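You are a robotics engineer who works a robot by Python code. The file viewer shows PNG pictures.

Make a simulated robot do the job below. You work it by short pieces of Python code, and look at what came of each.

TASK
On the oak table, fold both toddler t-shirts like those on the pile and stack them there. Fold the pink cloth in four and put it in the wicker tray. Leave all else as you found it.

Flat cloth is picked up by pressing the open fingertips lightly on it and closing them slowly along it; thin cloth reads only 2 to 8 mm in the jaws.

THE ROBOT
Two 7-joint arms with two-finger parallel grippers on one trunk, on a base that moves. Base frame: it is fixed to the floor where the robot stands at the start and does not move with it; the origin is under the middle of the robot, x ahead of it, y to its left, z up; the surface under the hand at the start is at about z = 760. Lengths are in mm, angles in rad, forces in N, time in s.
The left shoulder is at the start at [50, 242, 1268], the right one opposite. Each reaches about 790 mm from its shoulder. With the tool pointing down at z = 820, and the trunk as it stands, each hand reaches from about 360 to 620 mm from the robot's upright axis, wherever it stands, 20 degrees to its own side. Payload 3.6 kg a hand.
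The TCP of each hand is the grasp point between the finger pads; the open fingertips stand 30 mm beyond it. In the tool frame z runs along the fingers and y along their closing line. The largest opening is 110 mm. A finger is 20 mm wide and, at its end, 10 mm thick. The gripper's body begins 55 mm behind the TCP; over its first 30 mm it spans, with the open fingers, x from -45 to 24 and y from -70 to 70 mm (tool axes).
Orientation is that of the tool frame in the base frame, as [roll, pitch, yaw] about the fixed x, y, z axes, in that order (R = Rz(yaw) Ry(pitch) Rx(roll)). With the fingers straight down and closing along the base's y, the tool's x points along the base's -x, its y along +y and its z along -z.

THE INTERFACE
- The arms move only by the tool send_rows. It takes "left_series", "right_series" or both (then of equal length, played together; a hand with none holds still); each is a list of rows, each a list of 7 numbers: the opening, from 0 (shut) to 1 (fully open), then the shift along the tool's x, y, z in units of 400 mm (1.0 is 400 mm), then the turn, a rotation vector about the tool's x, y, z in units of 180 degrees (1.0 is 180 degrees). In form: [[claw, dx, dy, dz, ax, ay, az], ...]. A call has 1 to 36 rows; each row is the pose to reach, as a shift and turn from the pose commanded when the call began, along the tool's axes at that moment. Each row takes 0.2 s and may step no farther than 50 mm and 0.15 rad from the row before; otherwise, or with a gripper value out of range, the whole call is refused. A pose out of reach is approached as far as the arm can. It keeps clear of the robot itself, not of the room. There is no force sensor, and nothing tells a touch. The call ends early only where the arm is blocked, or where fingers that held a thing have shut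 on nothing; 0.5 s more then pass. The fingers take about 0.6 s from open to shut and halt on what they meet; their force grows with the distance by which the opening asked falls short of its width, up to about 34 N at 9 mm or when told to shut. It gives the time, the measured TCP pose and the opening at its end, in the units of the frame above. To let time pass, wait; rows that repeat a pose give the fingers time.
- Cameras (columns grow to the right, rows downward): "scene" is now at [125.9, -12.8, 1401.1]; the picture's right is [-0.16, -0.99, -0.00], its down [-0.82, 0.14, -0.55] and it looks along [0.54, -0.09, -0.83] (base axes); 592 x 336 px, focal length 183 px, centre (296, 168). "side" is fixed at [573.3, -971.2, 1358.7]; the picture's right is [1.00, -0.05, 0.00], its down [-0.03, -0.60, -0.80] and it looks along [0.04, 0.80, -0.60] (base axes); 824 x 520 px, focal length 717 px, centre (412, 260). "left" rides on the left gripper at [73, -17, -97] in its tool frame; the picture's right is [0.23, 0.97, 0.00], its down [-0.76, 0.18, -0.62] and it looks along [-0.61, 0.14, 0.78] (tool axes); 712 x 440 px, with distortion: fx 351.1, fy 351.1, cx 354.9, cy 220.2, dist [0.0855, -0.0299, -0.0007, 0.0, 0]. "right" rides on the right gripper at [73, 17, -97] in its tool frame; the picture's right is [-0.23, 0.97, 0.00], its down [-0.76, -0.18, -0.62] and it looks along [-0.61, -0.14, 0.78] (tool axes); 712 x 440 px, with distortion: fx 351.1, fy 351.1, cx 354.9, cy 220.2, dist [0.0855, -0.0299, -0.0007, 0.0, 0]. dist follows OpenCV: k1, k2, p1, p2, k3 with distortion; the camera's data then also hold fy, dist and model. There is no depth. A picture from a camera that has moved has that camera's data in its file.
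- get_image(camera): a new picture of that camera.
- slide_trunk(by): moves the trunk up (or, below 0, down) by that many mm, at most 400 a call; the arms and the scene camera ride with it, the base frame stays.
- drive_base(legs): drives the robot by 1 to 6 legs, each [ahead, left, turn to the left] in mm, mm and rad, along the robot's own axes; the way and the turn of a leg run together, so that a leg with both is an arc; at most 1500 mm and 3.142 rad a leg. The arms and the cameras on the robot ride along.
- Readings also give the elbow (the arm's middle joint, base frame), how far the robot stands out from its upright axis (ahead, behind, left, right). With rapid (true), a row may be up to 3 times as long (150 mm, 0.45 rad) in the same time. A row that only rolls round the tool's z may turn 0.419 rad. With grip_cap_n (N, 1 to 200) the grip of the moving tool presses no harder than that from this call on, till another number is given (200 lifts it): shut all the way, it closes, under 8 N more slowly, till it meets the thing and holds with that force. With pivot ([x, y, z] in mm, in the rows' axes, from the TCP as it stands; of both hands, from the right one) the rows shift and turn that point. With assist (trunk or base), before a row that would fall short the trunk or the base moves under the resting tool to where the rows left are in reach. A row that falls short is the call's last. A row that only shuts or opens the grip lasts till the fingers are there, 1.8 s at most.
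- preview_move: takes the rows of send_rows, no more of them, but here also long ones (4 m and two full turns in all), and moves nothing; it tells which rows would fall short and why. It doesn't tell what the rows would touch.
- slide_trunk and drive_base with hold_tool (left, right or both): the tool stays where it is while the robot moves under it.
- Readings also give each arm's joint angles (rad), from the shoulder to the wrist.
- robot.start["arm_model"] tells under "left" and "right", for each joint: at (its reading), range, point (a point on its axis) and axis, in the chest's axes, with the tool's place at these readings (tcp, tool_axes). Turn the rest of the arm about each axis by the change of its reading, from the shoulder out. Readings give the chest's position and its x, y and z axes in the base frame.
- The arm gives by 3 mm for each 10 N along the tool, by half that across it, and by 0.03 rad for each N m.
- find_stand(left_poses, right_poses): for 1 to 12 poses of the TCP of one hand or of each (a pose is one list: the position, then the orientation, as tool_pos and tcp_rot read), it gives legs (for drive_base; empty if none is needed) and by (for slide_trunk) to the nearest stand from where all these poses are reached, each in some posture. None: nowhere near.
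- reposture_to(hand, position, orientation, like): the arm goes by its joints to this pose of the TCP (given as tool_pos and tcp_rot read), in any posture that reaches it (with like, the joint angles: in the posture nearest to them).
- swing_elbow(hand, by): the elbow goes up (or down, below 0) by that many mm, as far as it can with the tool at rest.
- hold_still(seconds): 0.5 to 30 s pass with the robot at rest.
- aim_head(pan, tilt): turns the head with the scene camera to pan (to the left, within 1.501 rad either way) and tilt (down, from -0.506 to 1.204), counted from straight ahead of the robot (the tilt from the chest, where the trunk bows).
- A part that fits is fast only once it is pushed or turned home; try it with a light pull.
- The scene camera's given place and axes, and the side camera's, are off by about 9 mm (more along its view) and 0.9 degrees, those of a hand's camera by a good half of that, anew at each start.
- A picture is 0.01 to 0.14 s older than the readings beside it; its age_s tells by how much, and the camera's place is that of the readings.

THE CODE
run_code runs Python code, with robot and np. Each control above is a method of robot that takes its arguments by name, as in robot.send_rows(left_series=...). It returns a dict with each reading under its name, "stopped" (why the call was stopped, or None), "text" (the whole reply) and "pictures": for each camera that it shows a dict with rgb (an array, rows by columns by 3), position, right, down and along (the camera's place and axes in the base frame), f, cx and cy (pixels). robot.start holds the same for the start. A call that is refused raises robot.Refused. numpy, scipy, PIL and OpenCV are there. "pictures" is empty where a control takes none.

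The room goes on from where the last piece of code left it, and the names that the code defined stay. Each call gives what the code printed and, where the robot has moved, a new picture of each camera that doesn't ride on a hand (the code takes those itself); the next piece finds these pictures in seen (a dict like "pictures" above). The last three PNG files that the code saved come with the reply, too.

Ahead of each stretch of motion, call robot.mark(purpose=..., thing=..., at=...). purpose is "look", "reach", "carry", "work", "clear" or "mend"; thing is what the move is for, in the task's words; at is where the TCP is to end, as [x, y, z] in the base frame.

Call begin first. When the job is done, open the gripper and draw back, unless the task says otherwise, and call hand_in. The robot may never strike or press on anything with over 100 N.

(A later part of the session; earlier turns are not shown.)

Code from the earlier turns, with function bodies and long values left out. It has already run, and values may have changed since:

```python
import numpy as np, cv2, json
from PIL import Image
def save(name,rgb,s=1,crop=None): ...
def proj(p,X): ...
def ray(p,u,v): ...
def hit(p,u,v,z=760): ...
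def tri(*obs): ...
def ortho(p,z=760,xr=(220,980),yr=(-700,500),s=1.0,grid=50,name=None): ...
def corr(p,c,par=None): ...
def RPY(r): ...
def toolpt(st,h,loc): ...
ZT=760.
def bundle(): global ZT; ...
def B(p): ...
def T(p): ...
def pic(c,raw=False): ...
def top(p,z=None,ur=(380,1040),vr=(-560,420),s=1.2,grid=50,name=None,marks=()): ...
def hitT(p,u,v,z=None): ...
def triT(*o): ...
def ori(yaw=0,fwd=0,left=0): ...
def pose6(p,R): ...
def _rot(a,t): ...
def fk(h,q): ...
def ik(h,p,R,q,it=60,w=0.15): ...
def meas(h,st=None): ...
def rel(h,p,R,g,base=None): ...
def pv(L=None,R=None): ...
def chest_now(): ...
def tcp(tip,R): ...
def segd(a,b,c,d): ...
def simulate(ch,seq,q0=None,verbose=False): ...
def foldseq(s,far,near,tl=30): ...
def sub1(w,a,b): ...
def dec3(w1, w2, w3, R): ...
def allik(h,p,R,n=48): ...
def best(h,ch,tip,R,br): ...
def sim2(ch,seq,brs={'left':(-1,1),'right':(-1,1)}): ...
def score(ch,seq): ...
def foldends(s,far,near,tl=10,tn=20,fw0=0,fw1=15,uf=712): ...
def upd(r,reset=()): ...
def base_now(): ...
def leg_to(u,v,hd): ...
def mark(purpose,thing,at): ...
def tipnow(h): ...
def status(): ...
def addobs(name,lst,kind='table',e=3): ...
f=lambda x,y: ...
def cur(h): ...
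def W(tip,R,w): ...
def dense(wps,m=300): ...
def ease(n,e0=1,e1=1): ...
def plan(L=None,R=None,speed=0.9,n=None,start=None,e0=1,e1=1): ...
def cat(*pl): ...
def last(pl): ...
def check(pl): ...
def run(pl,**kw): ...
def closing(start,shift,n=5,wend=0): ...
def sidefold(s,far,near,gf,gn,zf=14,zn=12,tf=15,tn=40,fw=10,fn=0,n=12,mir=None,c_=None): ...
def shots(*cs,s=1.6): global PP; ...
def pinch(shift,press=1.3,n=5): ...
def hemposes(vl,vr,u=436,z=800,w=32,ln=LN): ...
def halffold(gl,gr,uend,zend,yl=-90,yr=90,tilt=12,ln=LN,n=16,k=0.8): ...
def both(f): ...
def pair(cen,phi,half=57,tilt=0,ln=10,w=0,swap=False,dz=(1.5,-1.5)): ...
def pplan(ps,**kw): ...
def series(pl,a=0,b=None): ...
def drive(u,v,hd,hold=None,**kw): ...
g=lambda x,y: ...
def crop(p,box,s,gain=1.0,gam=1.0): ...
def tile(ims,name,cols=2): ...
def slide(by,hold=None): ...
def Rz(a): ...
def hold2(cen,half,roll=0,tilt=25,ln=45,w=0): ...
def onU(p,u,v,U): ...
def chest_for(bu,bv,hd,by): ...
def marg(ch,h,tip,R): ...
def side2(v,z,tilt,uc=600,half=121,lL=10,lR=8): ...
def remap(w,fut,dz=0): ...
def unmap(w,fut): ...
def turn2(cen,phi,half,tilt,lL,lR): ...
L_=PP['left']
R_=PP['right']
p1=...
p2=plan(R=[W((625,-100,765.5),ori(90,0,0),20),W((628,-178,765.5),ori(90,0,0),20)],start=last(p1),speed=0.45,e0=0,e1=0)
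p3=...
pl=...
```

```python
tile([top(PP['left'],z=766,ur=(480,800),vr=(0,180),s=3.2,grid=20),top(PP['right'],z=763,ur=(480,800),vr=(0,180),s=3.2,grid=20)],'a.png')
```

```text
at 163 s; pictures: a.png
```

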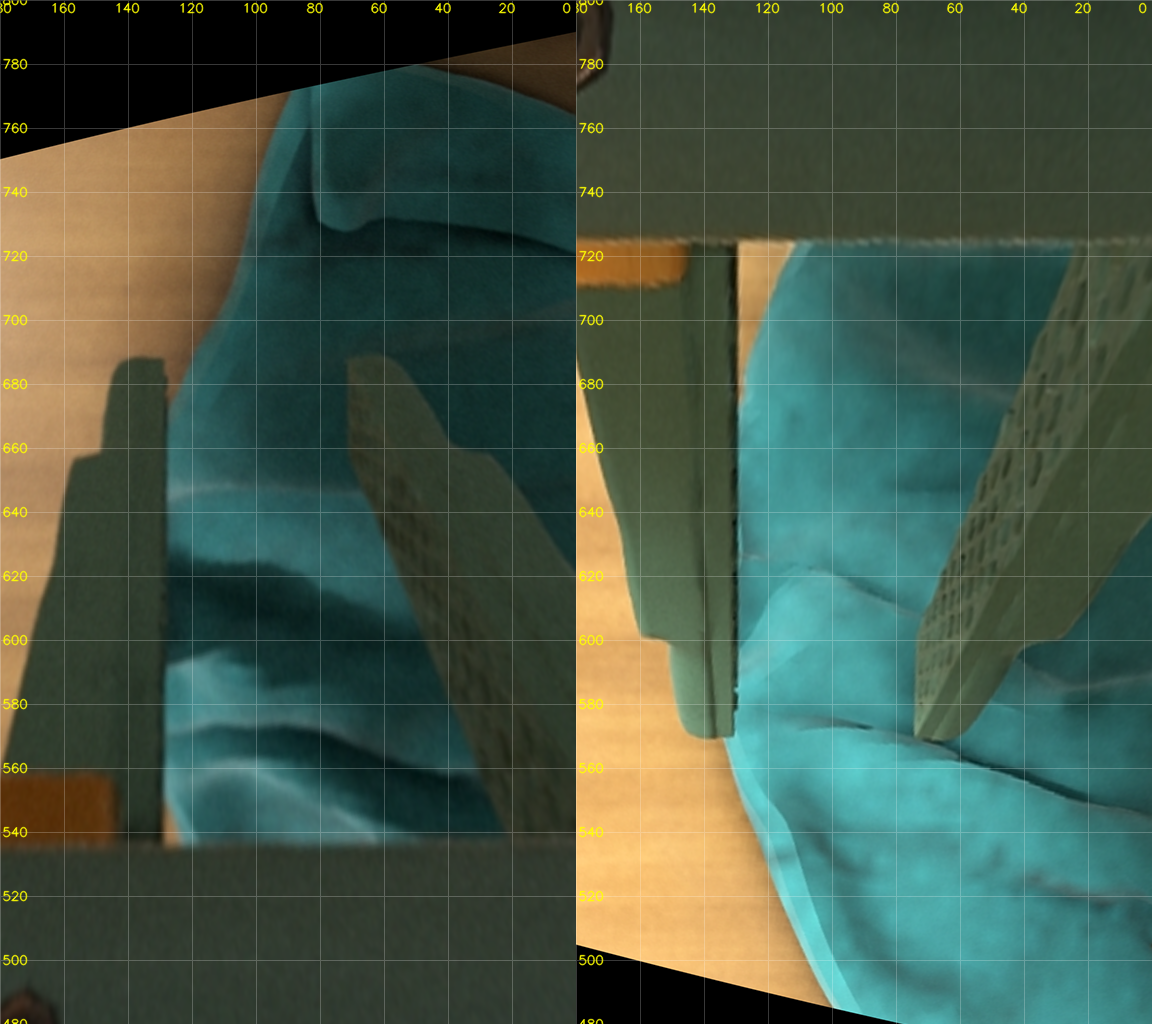

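```python
RL=ori(-180,0,0);RR=ori(0,0,0)
ap=plan(L=[W((710,99,790),RL,32),W((710,99,760.5),RL,32)],R=[W((532,112,790),RR,32),W((532,112,757.5),RR,32)],speed=0.5)
run(ap);status()
ok=pinch({'left':(0,-9,0),'right':(0,-9,0)})
if ok:
    pl=plan(L=[W((716,100,800),RL,0),W((725,135,825),ori(-180,0,-8),0),W((727,165,800),ori(-180,0,-10),0),W((727,175,777),ori(-180,0,-10),0)],
            R=[W((524,108,798),RR,0),W((515,137,822),RR,0),W((513,165,797),RR,0),W((513,175,774),RR,0)],speed=0.45)
    if check(pl): run(pl)
status(); shots('left','right'); top(PP['side'],z=765,ur=(380,880),vr=(-230,290),s=2,name='c.png')
```

```text
t 165.0 base [159.7  46.2   0.4] chest [ 212.   47. 1191.] tilt 0.143 trunk [-304.0, 459.0]
 left: tip [710.   97.9 764.2] off [ 0.1 -0.9  3.7] ang 0.4 w 32.5 q [ 1.17  0.11 -1.28  1.01  1.54 -1.75 -1.76] el [ 504.  297. 1033.]
 right: tip [532.  112.1 760.7] off [-0.   0.2  3.2] ang 0.2 w 32.5 q [ 1.03  0.02 -1.48  1.51  1.52 -1.95  2.09] el [ 476. -171.  992.]
{'left': 3.4, 'right': 3.0}
[9 rows] every row is in reach
t 169.2 base [159.7  46.2   0.4] chest [ 213.   47. 1191.] tilt 0.144 trunk [-304.0, 459.0]
 left: tip [726.9 174.6 777.3] off [-0.2 -0.5  0.4] ang 0.4 w 3.2 q [ 1.11  0.36 -1.13  1.15  1.62 -1.68 -1.97] el [ 488.  374. 1028.]
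 right: tip [513.3 175.  774.4] off [0.2 0.1 0.4] ang 0.3 w 3.0 q [ 1.04 -0.18 -1.5   1.37  1.52 -1.96  2.15] el [ 471. -111. 1002.]
at 169 s; pictures: scene, side, a.png, b.png, c.png
```

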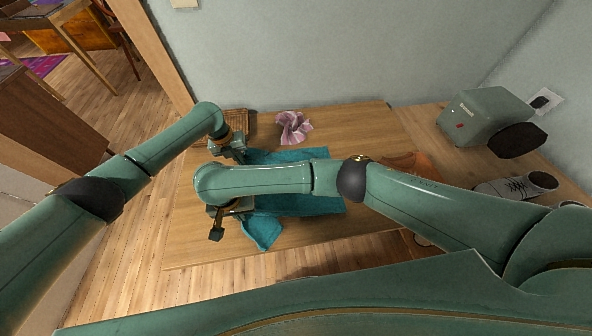

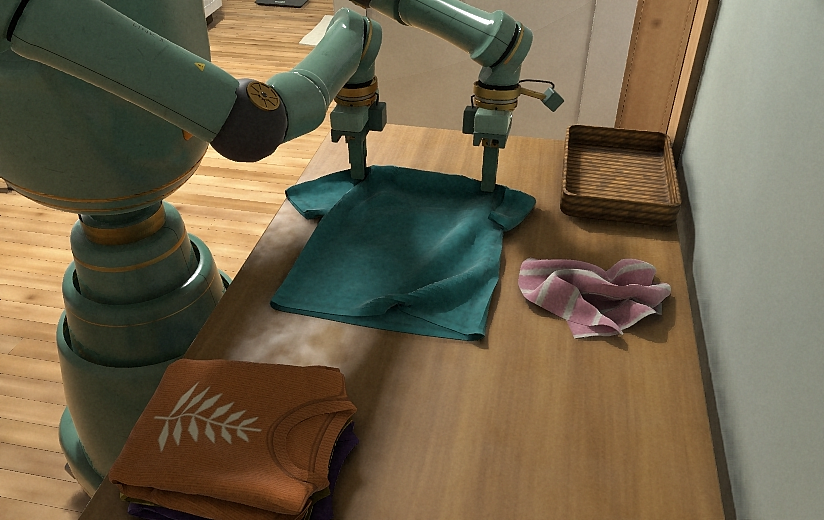

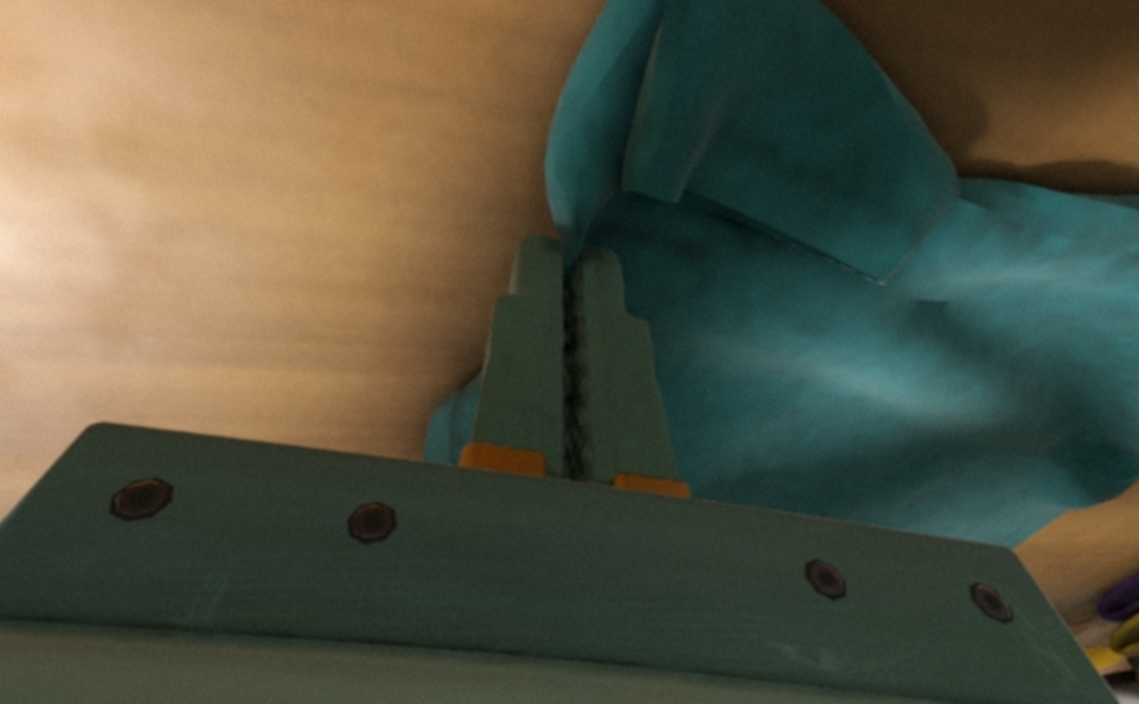

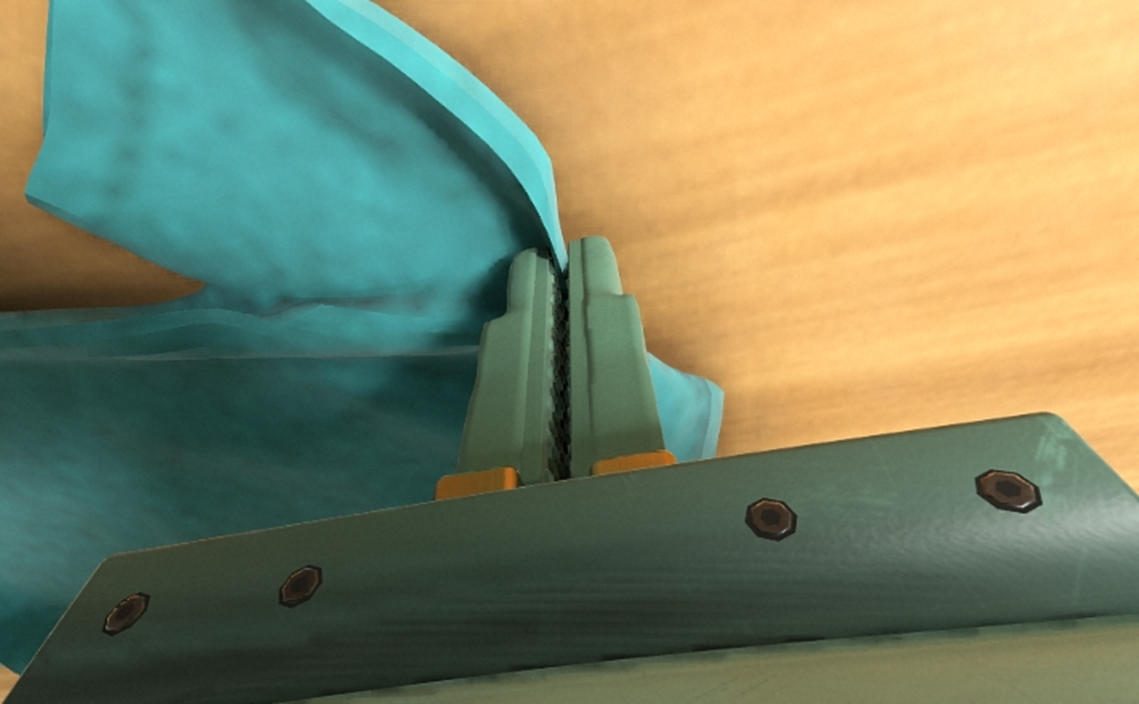

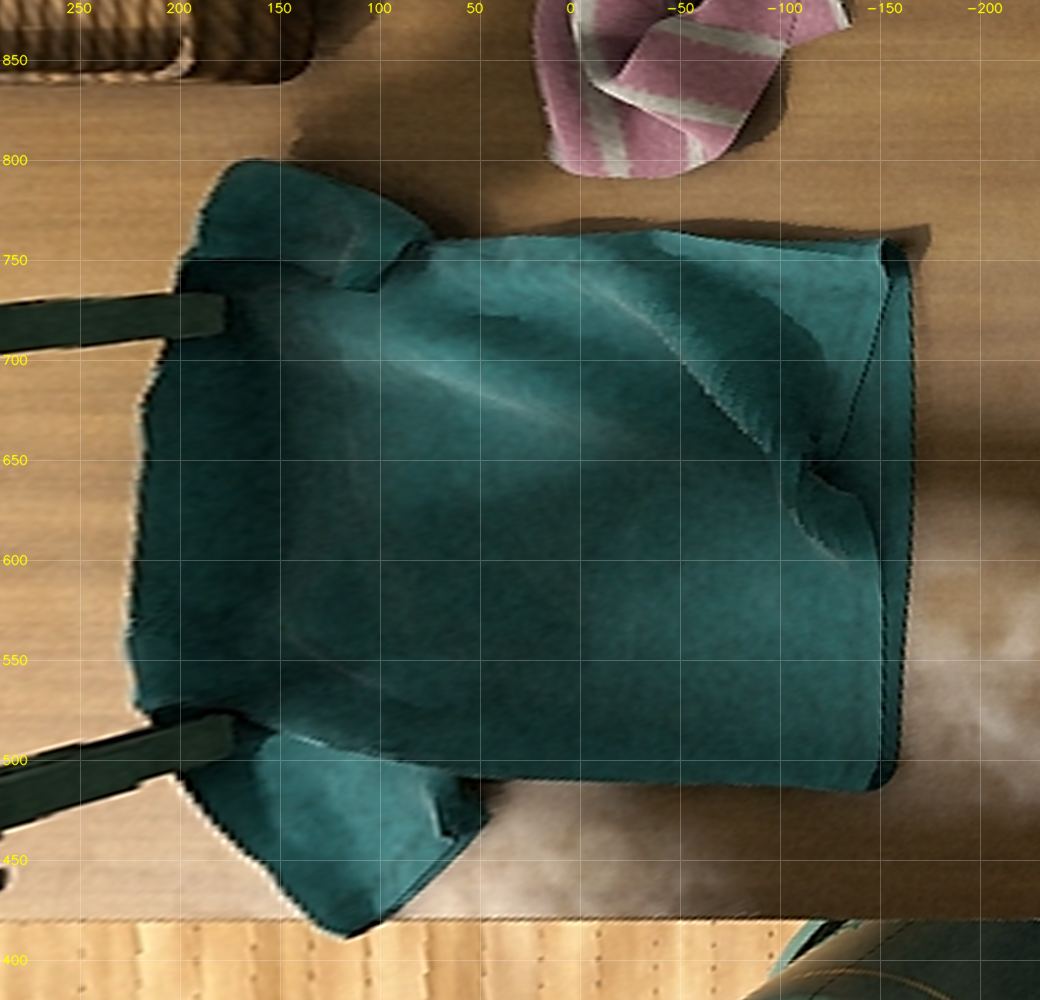

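```python
PA=dict(PP)
RL2=ori(-180,0,-10)
rel1={'left':[W((729,170,774),RL2,0),W((730,163,772),RL2,0),W((730,168,773),RL2,14),W((730,175,775),RL2,28),W((730,183,780),RL2,32)],
      'right':[W((511,170,771),RR,0),W((509,163,769),RR,0),W((509,168,770),RR,14),W((509,175,772),RR,28),W((509,183,777),RR,32)]}
pl=plan(L=[W((730,192,815),ori(-175,0,-8),34),W((745,215,850),ori(-130,0,0),36),W((748,190,830),ori(-90,0,0),36)],
        R=[W((509,188,815),ori(5,0,3),32),W((590,-20,860),ori(45,0,0),28),W((745,-150,820),ori(90,0,0),24)],start=last(rel1),speed=0.97,e0=0)
if check(cat(rel1,pl)):
    mark('clear','teal t-shirt',(730,190,840)); run(rel1)
    mark('reach','teal t-shirt, far hem corner and cuff',(746,-145,790)); run(pl)
    status(); shots('left','right'); top(PP['scene'],z=765,ur=(380,880),vr=(-230,290),s=2,name='c.png')
```

```text
[18 rows] every row is in reach
t 173.9 base [159.7  46.2   0.4] chest [ 214.   47. 1191.] tilt 0.144 trunk [-304.0, 459.0]
 left: tip [748.1 190.1 829.1] off [ 0.2  0.1 -0.9] ang 0.1 w 35.5 q [ 1.3   0.32 -1.28  1.1   1.74 -1.85 -0.26] el [ 515.  361. 1074.]
 right: tip [ 744.9 -151.1  819.6] off [-0.1 -1.  -0.4] ang 0.2 w 23.4 q [ 1.1   0.36 -0.89  1.16  1.57 -2.06 -0.32] el [ 488. -283. 1029.]
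at 174 s; pictures: scene, side, a.png, b.png, c.png
```

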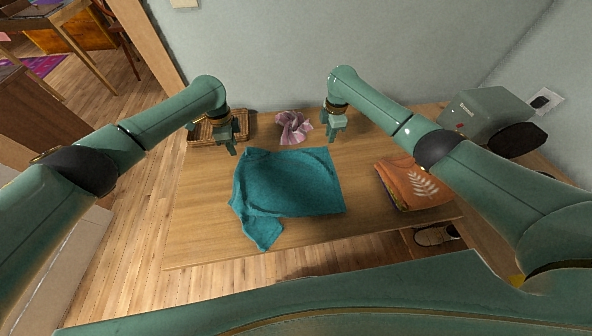

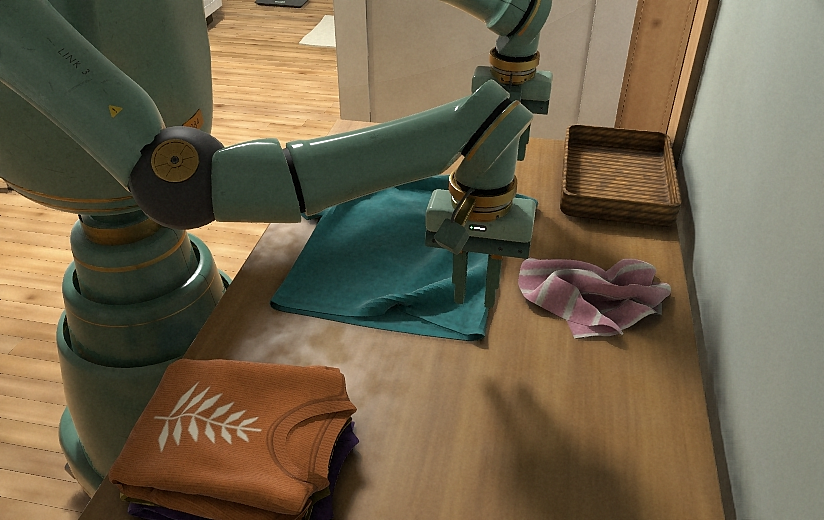

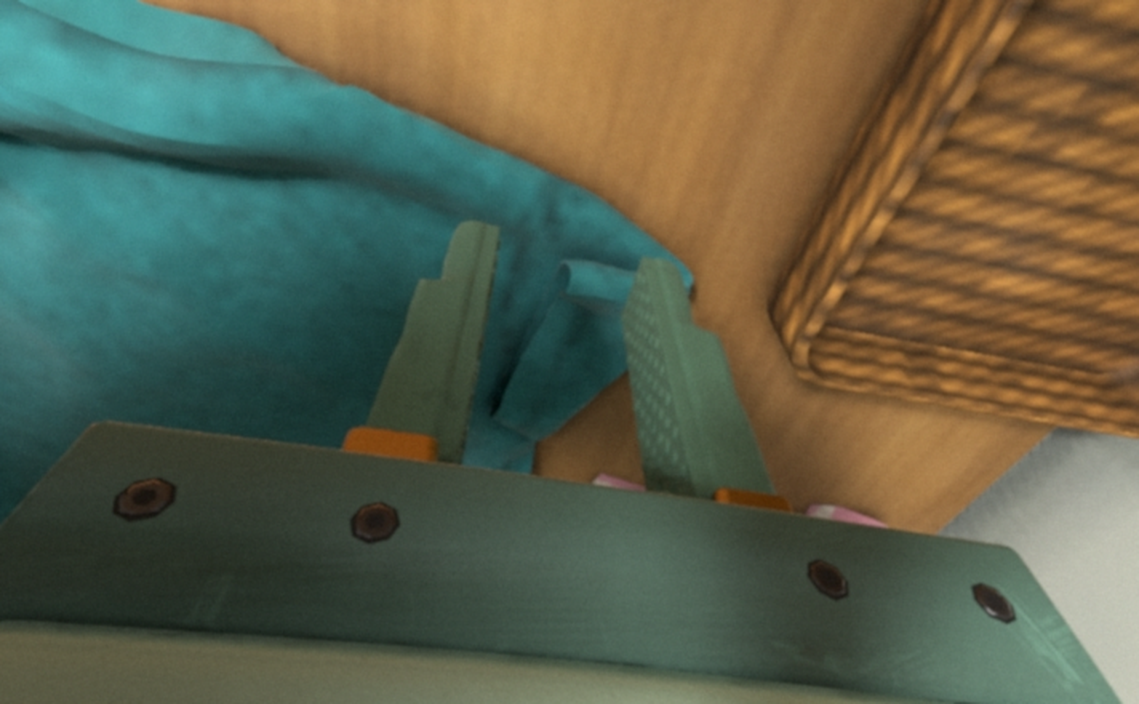

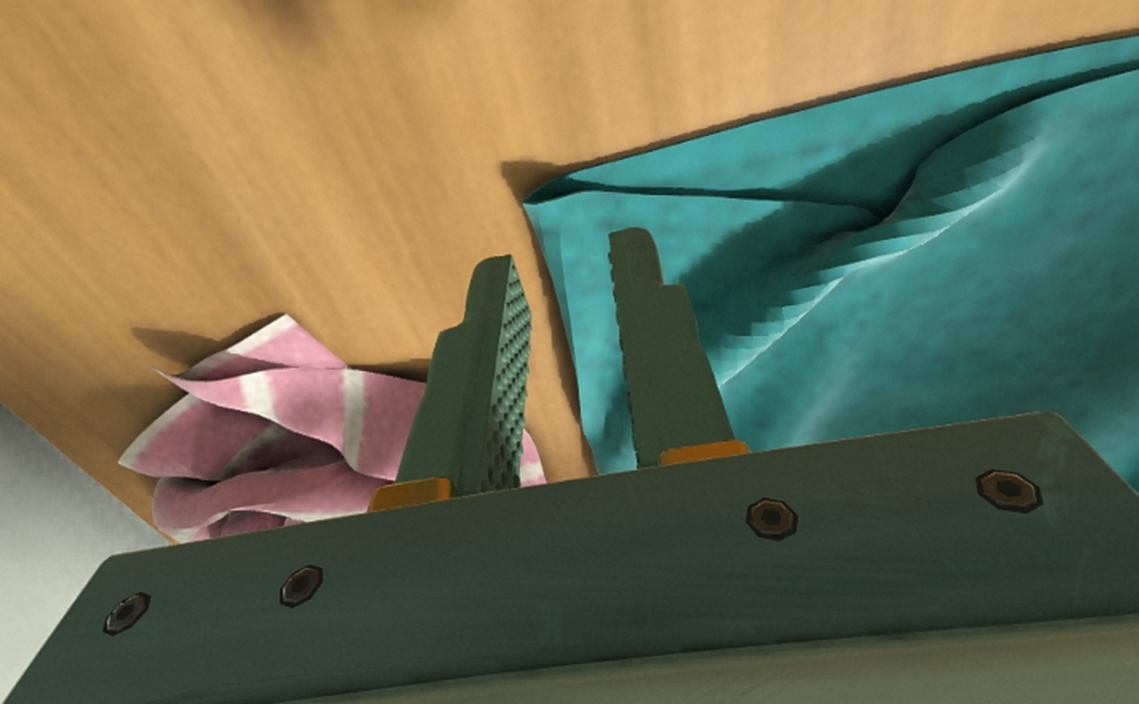

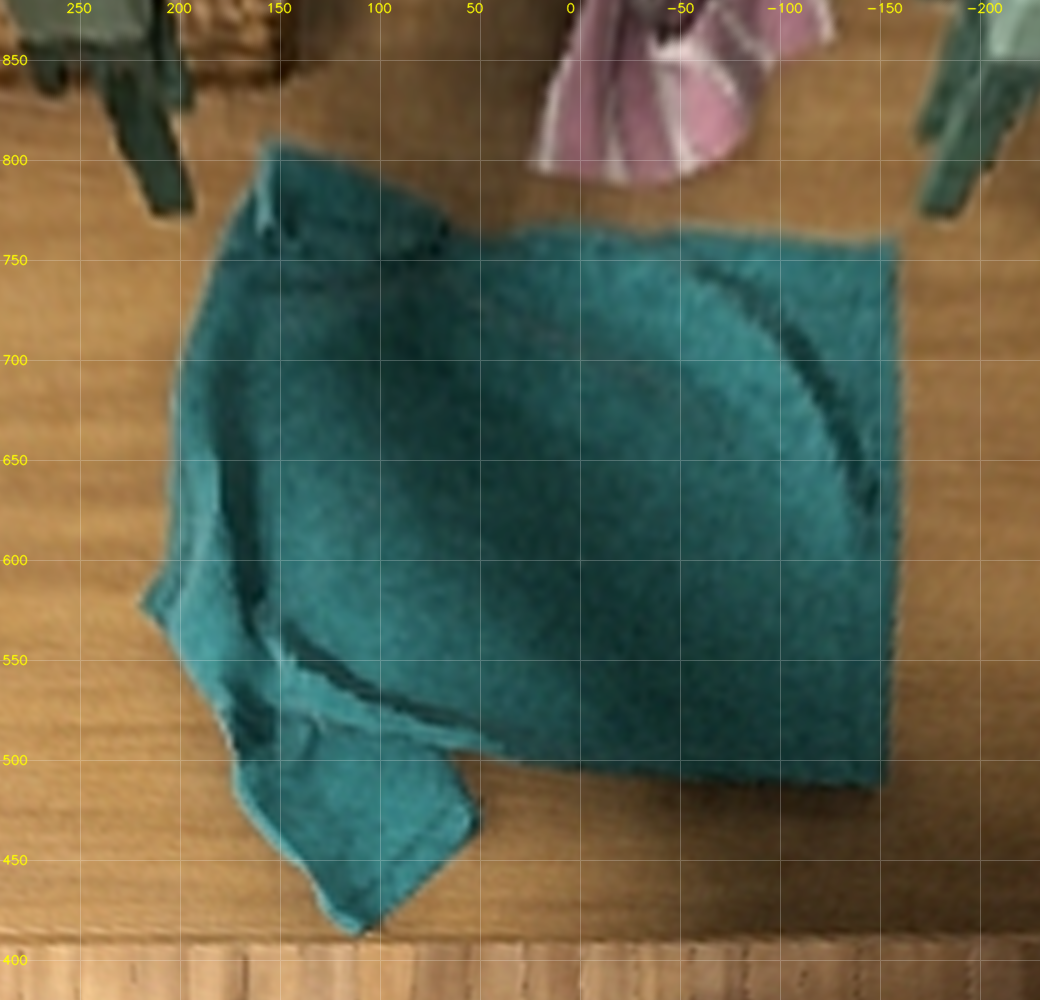

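```python
status()
shots('left','right','topscene')
```

```text
t 173.9 base [159.7  46.2   0.4] chest [ 214.   47. 1191.] tilt 0.144 trunk [-304.0, 459.0]
 left: tip [748.1 190.1 829.1] off [ 0.2  0.1 -0.9] ang 0.1 w 35.5 q [ 1.3   0.32 -1.28  1.1   1.74 -1.85 -0.26] el [ 515.  361. 1074.]
 right: tip [ 744.9 -151.1  819.6] off [-0.1 -1.  -0.4] ang 0.2 w 23.4 q [ 1.1   0.36 -0.89  1.16  1.57 -2.06 -0.32] el [ 488. -283. 1029.]
at 174 s; pictures: a.png, b.png, c.png
```

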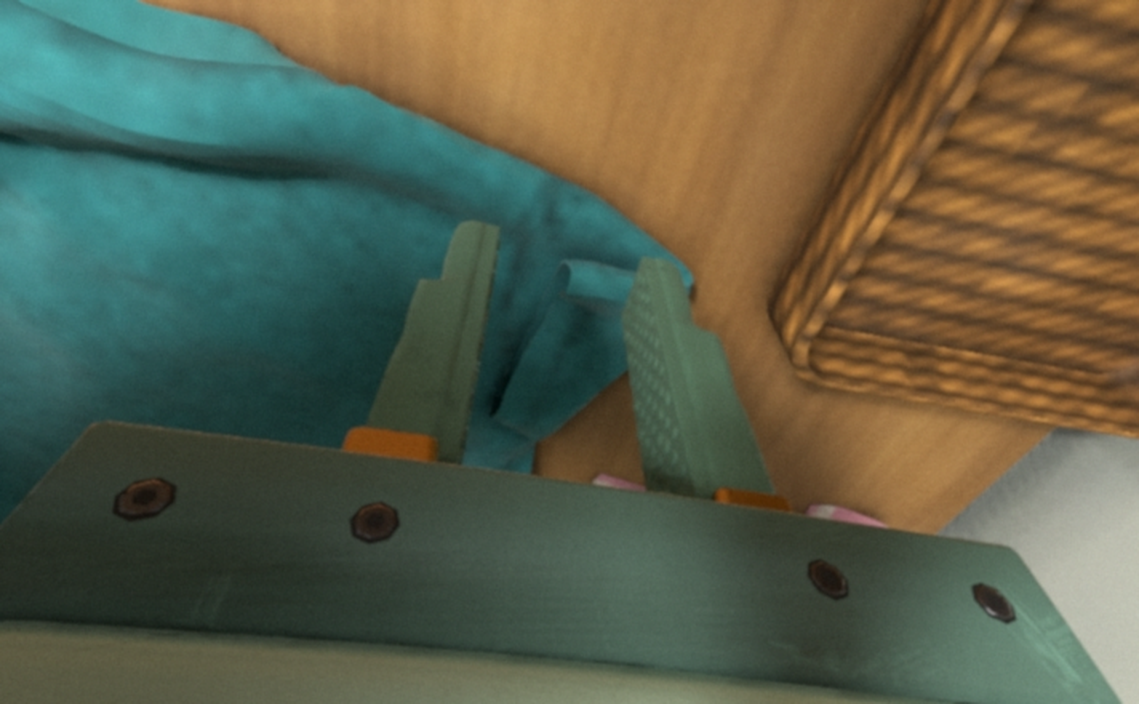

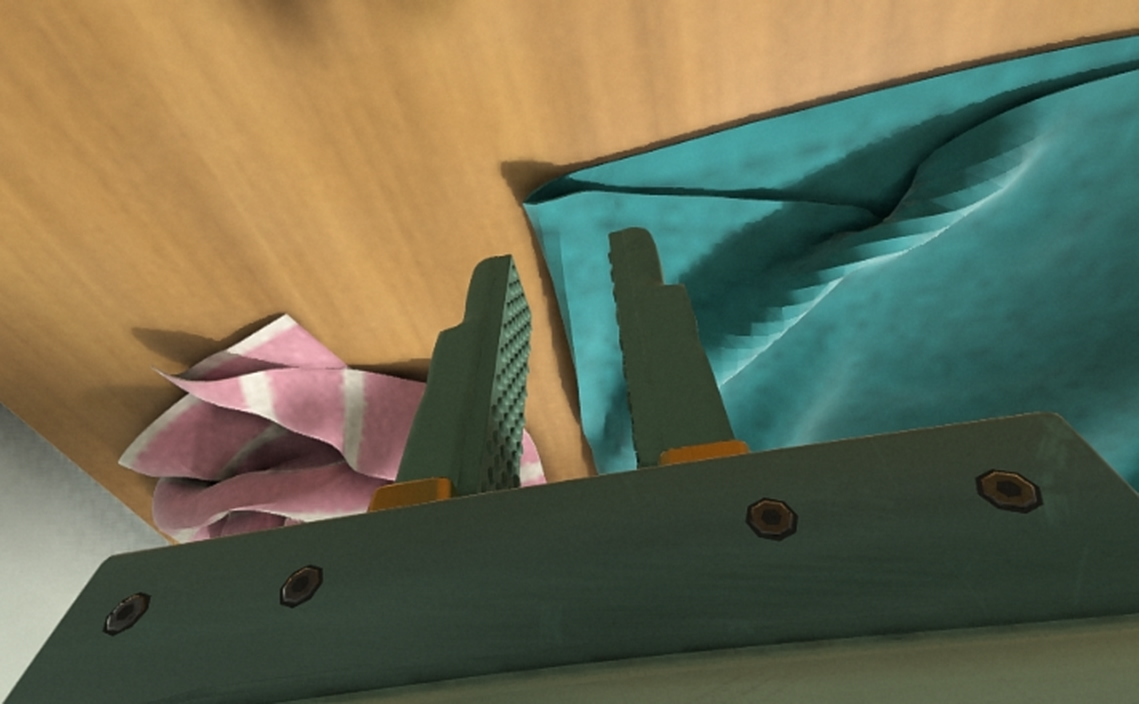

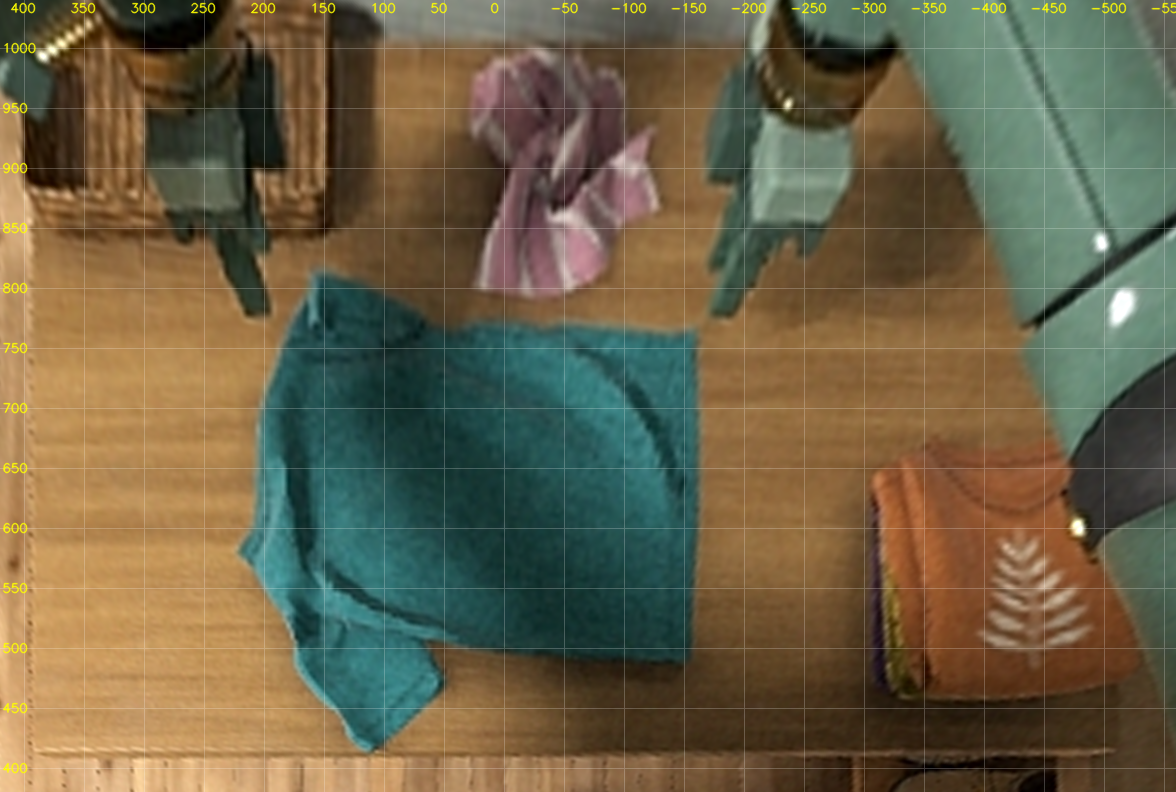

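```python
pl_=PP['left']; ps=PP['side']; pc=PP['scene']
a=top(pl_,ur=(560,860),vr=(0,280),s=3,grid=20,name='a.png')
save('b.png',ps['rgb'],2)
top(ps,ur=(400,880),vr=(-200,280),s=2.2,name='c.png');
```

```text
at 174 s; pictures: a.png, b.png, c.png
```

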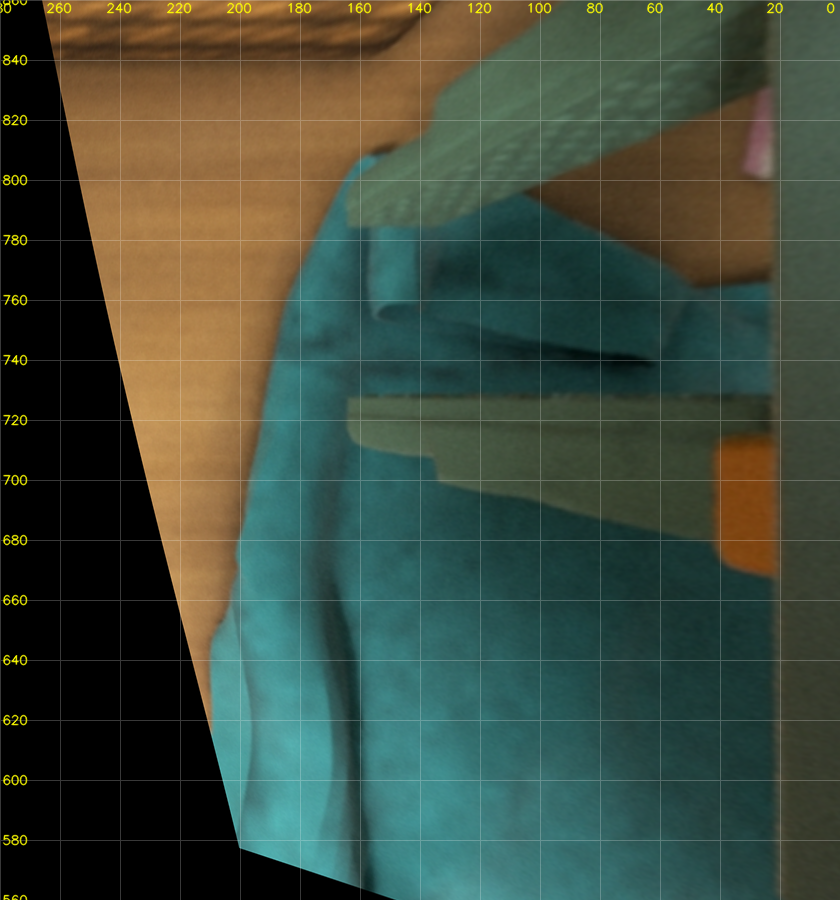

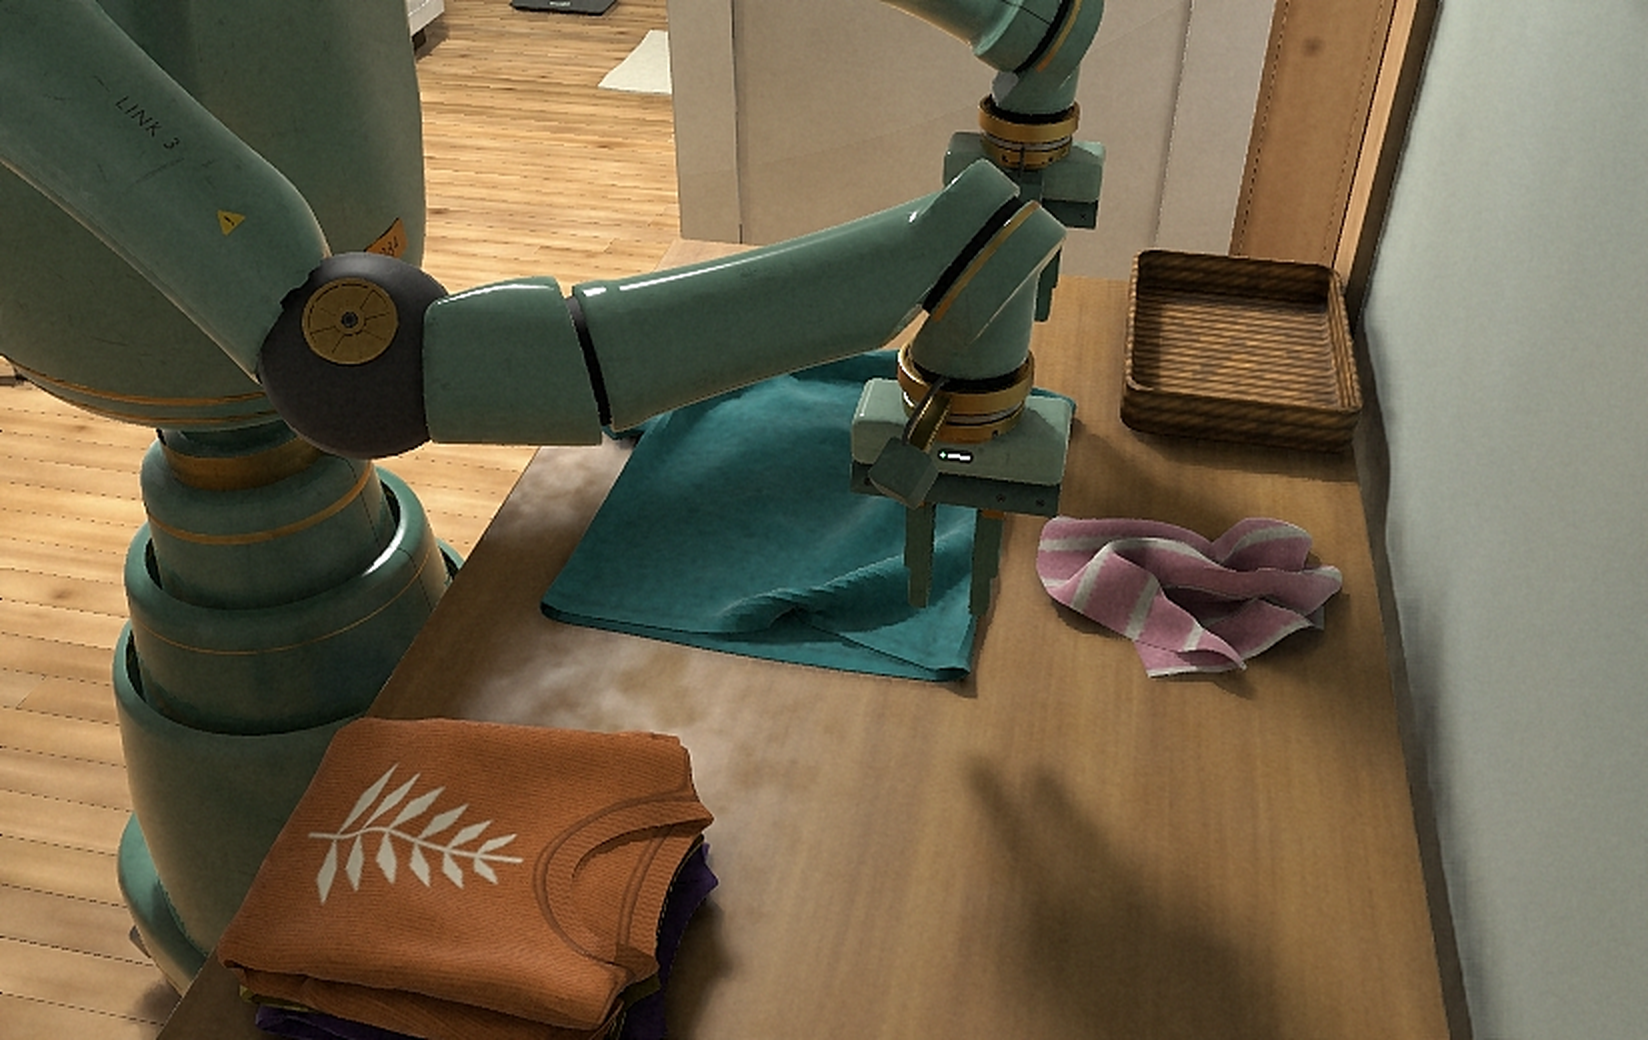

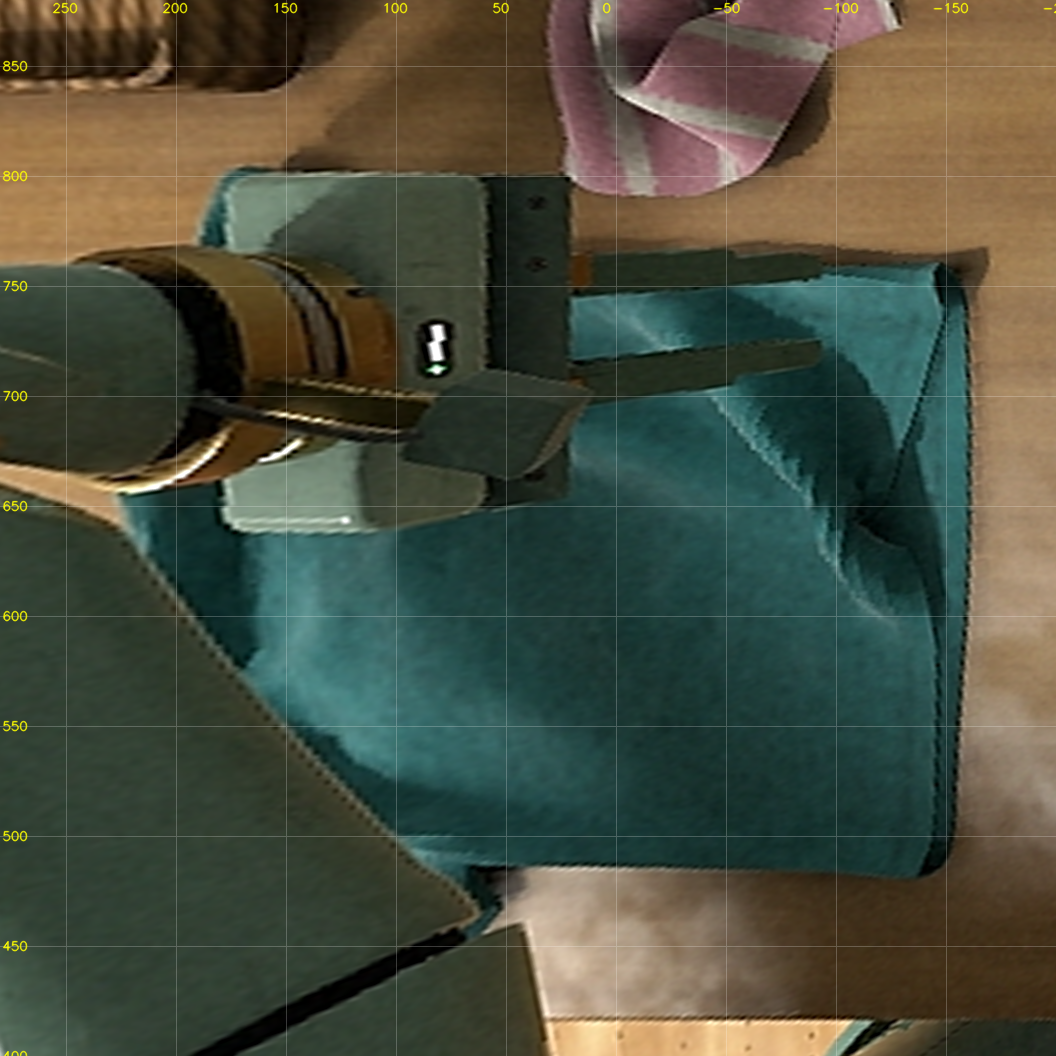

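```python
Image.fromarray(crop(PP['left'],(230,100,470,320),5,gain=1.8)).save('a.png')
Image.fromarray(crop(PP['left'],(0,0,330,260),4,gain=1.4)).save('b.png')
im=top(PP['scene'],ur=(400,860),vr=(0,260),s=2.6,grid=20); Image.fromarray(np.clip(im*1.4,0,255).astype(np.uint8)).save('c.png')
```

```text
at 174 s; pictures: a.png, b.png, c.png
```

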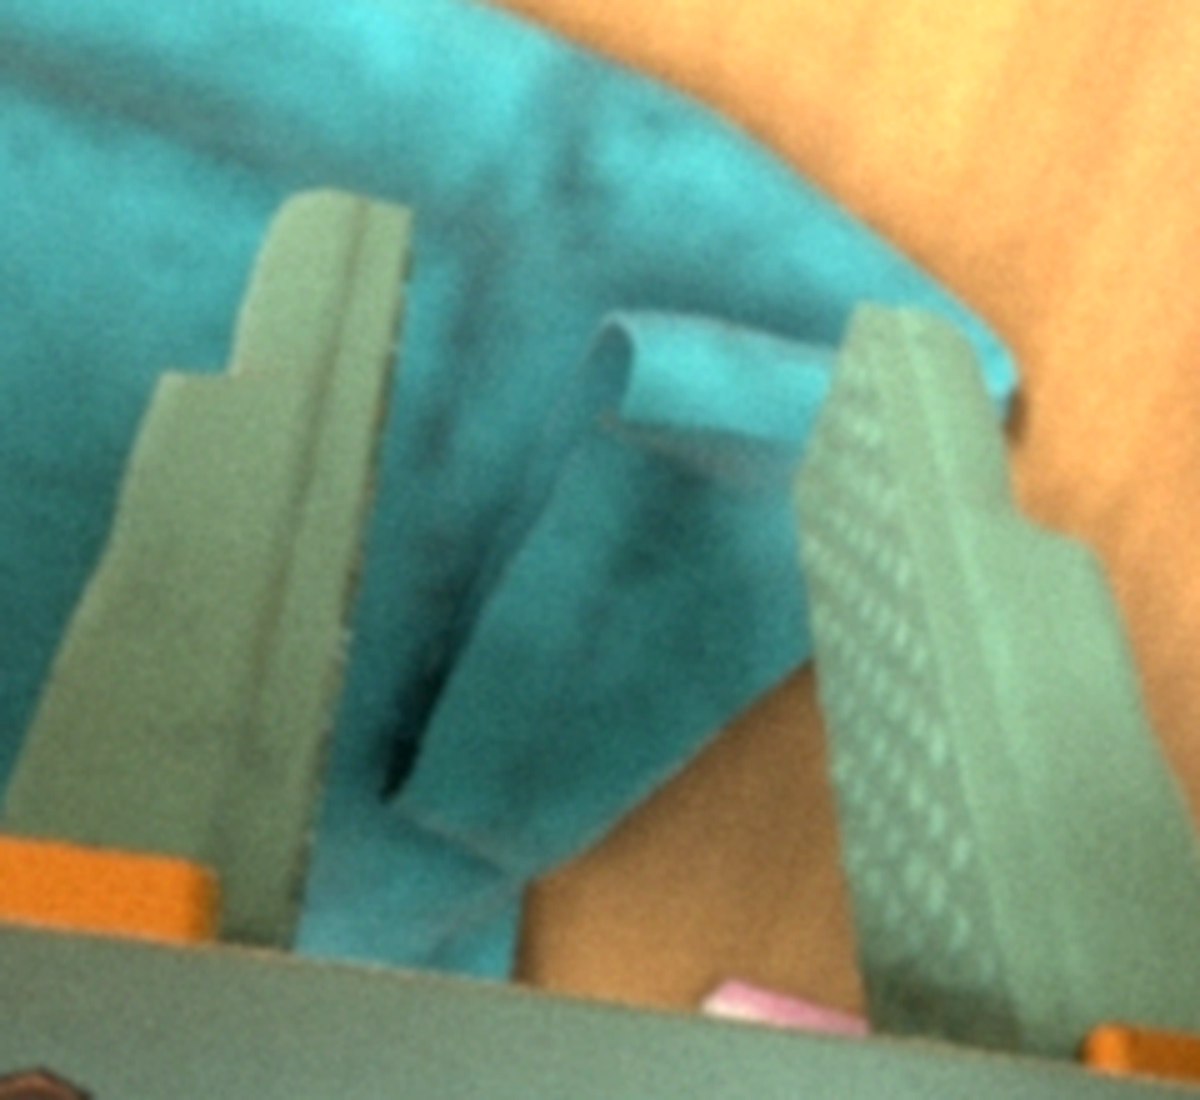

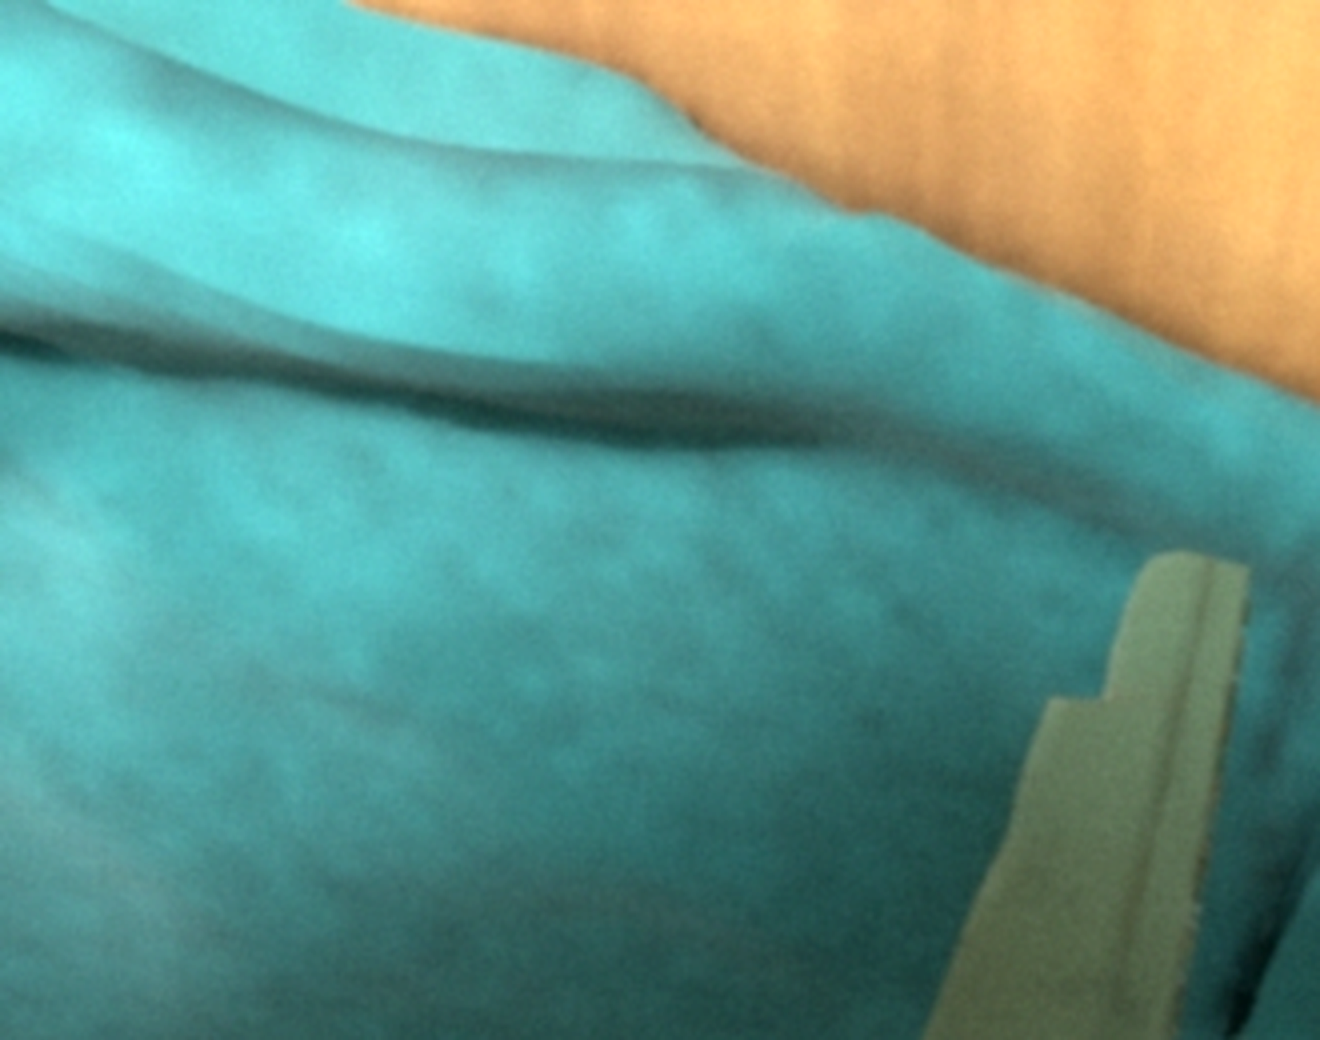

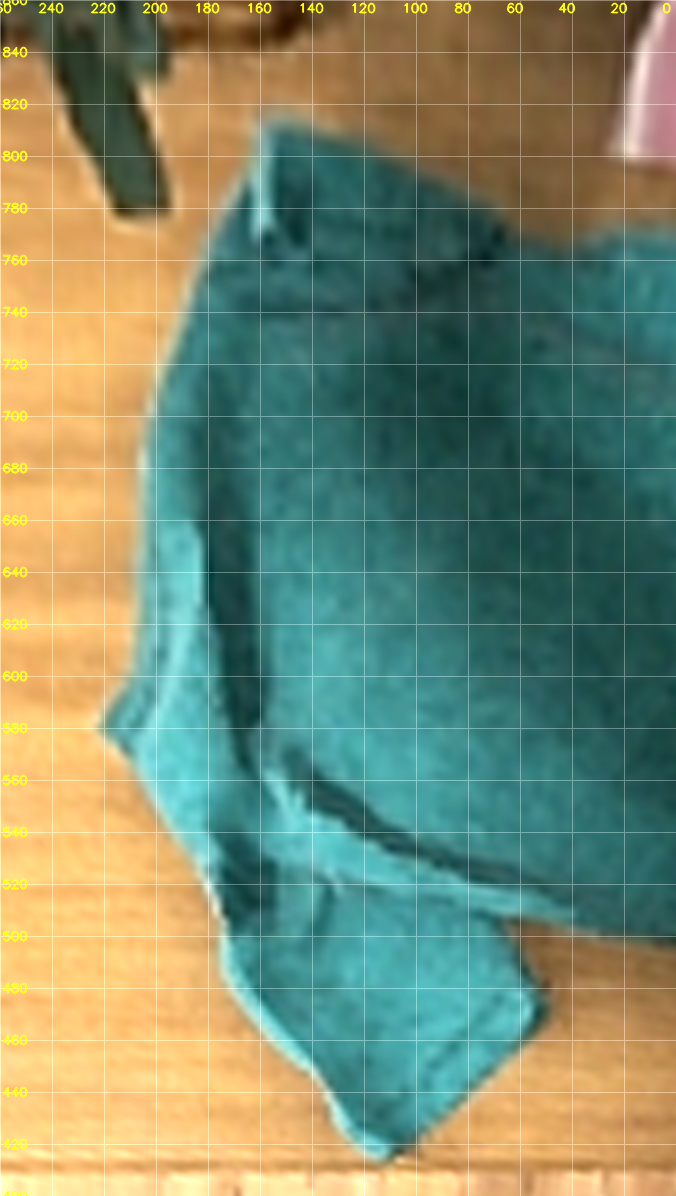

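```python
def pxT(p,X): return proj(p,np.array(B(X))[None])[0]
s1=pxT(PP['scene'],(768,158,ZT+2)); s2=pxT(PP['scene'],(812,155,ZT+2)); print(s1,s2)
for lp in [(352.4,163),(355,176),(355,183)]:
    print(lp,triT((PP['left'],*lp),(PP['scene'],*s1)), [hitT(PP['left'],*lp,z).round(0) for z in (760,766,772,778)])
print('fold corner',triT((PP['left'],433,175),(PP['scene'],*s2)))
print('hem corner',triT((PP['right'],524/1.6,204/1.6),(PP['side'],968/2,672/2)))
print([hitT(PP['right'],x/1.6,y/1.6,z).round(0) for x,y,z in((524,204,765),(560,330,763),(580,420,762),(600,470,762),(580,170,760),(700,138,760),(885,218,762))])
x0,y0=int(s1[0])-20,int(s1[1])-20
Image.fromarray(crop(PP['scene'],(x0,y0,x0+50,y0+40),20,gain=1.6)).save('a.png'); print(x0,y0)
```

```text
[246.40768208 155.74636259] [247.00164907 146.97815106]
(352.4, 163) (array([756.1, 157.8, 769.4]), array([3.8, 3.8])) [array([754., 156., 760.]), array([754., 159., 766.]), array([753., 162., 772.]), array([752., 166., 778.])]
(355, 176) (array([756.4, 154.9, 773.8]), array([0.1, 0.1])) [array([758., 147., 760.]), array([757., 150., 766.]), array([757., 154., 772.]), array([756., 157., 778.])]
(355, 183) (array([755.7, 153.4, 776.9]), array([1.7, 1.7])) [array([759., 142., 760.]), array([759., 145., 766.]), array([758., 149., 772.]), array([757., 153., 778.])]
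fold corner (array([810.3, 156.1, 758.3]), array([2.3, 2.3]))
hem corner (array([ 761.4, -145.8,  759.7]), array([1.9, 1.9]))
[array([ 762., -147.,  765.]), array([763., -91., 763.]), array([767., -37., 762.]), array([765.,   1., 762.]), array([ 741., -152.,  760.]), array([ 701., -153.,  760.]), array([ 641., -111.,  762.])]
226 135
at 174 s; pictures: a.png
```

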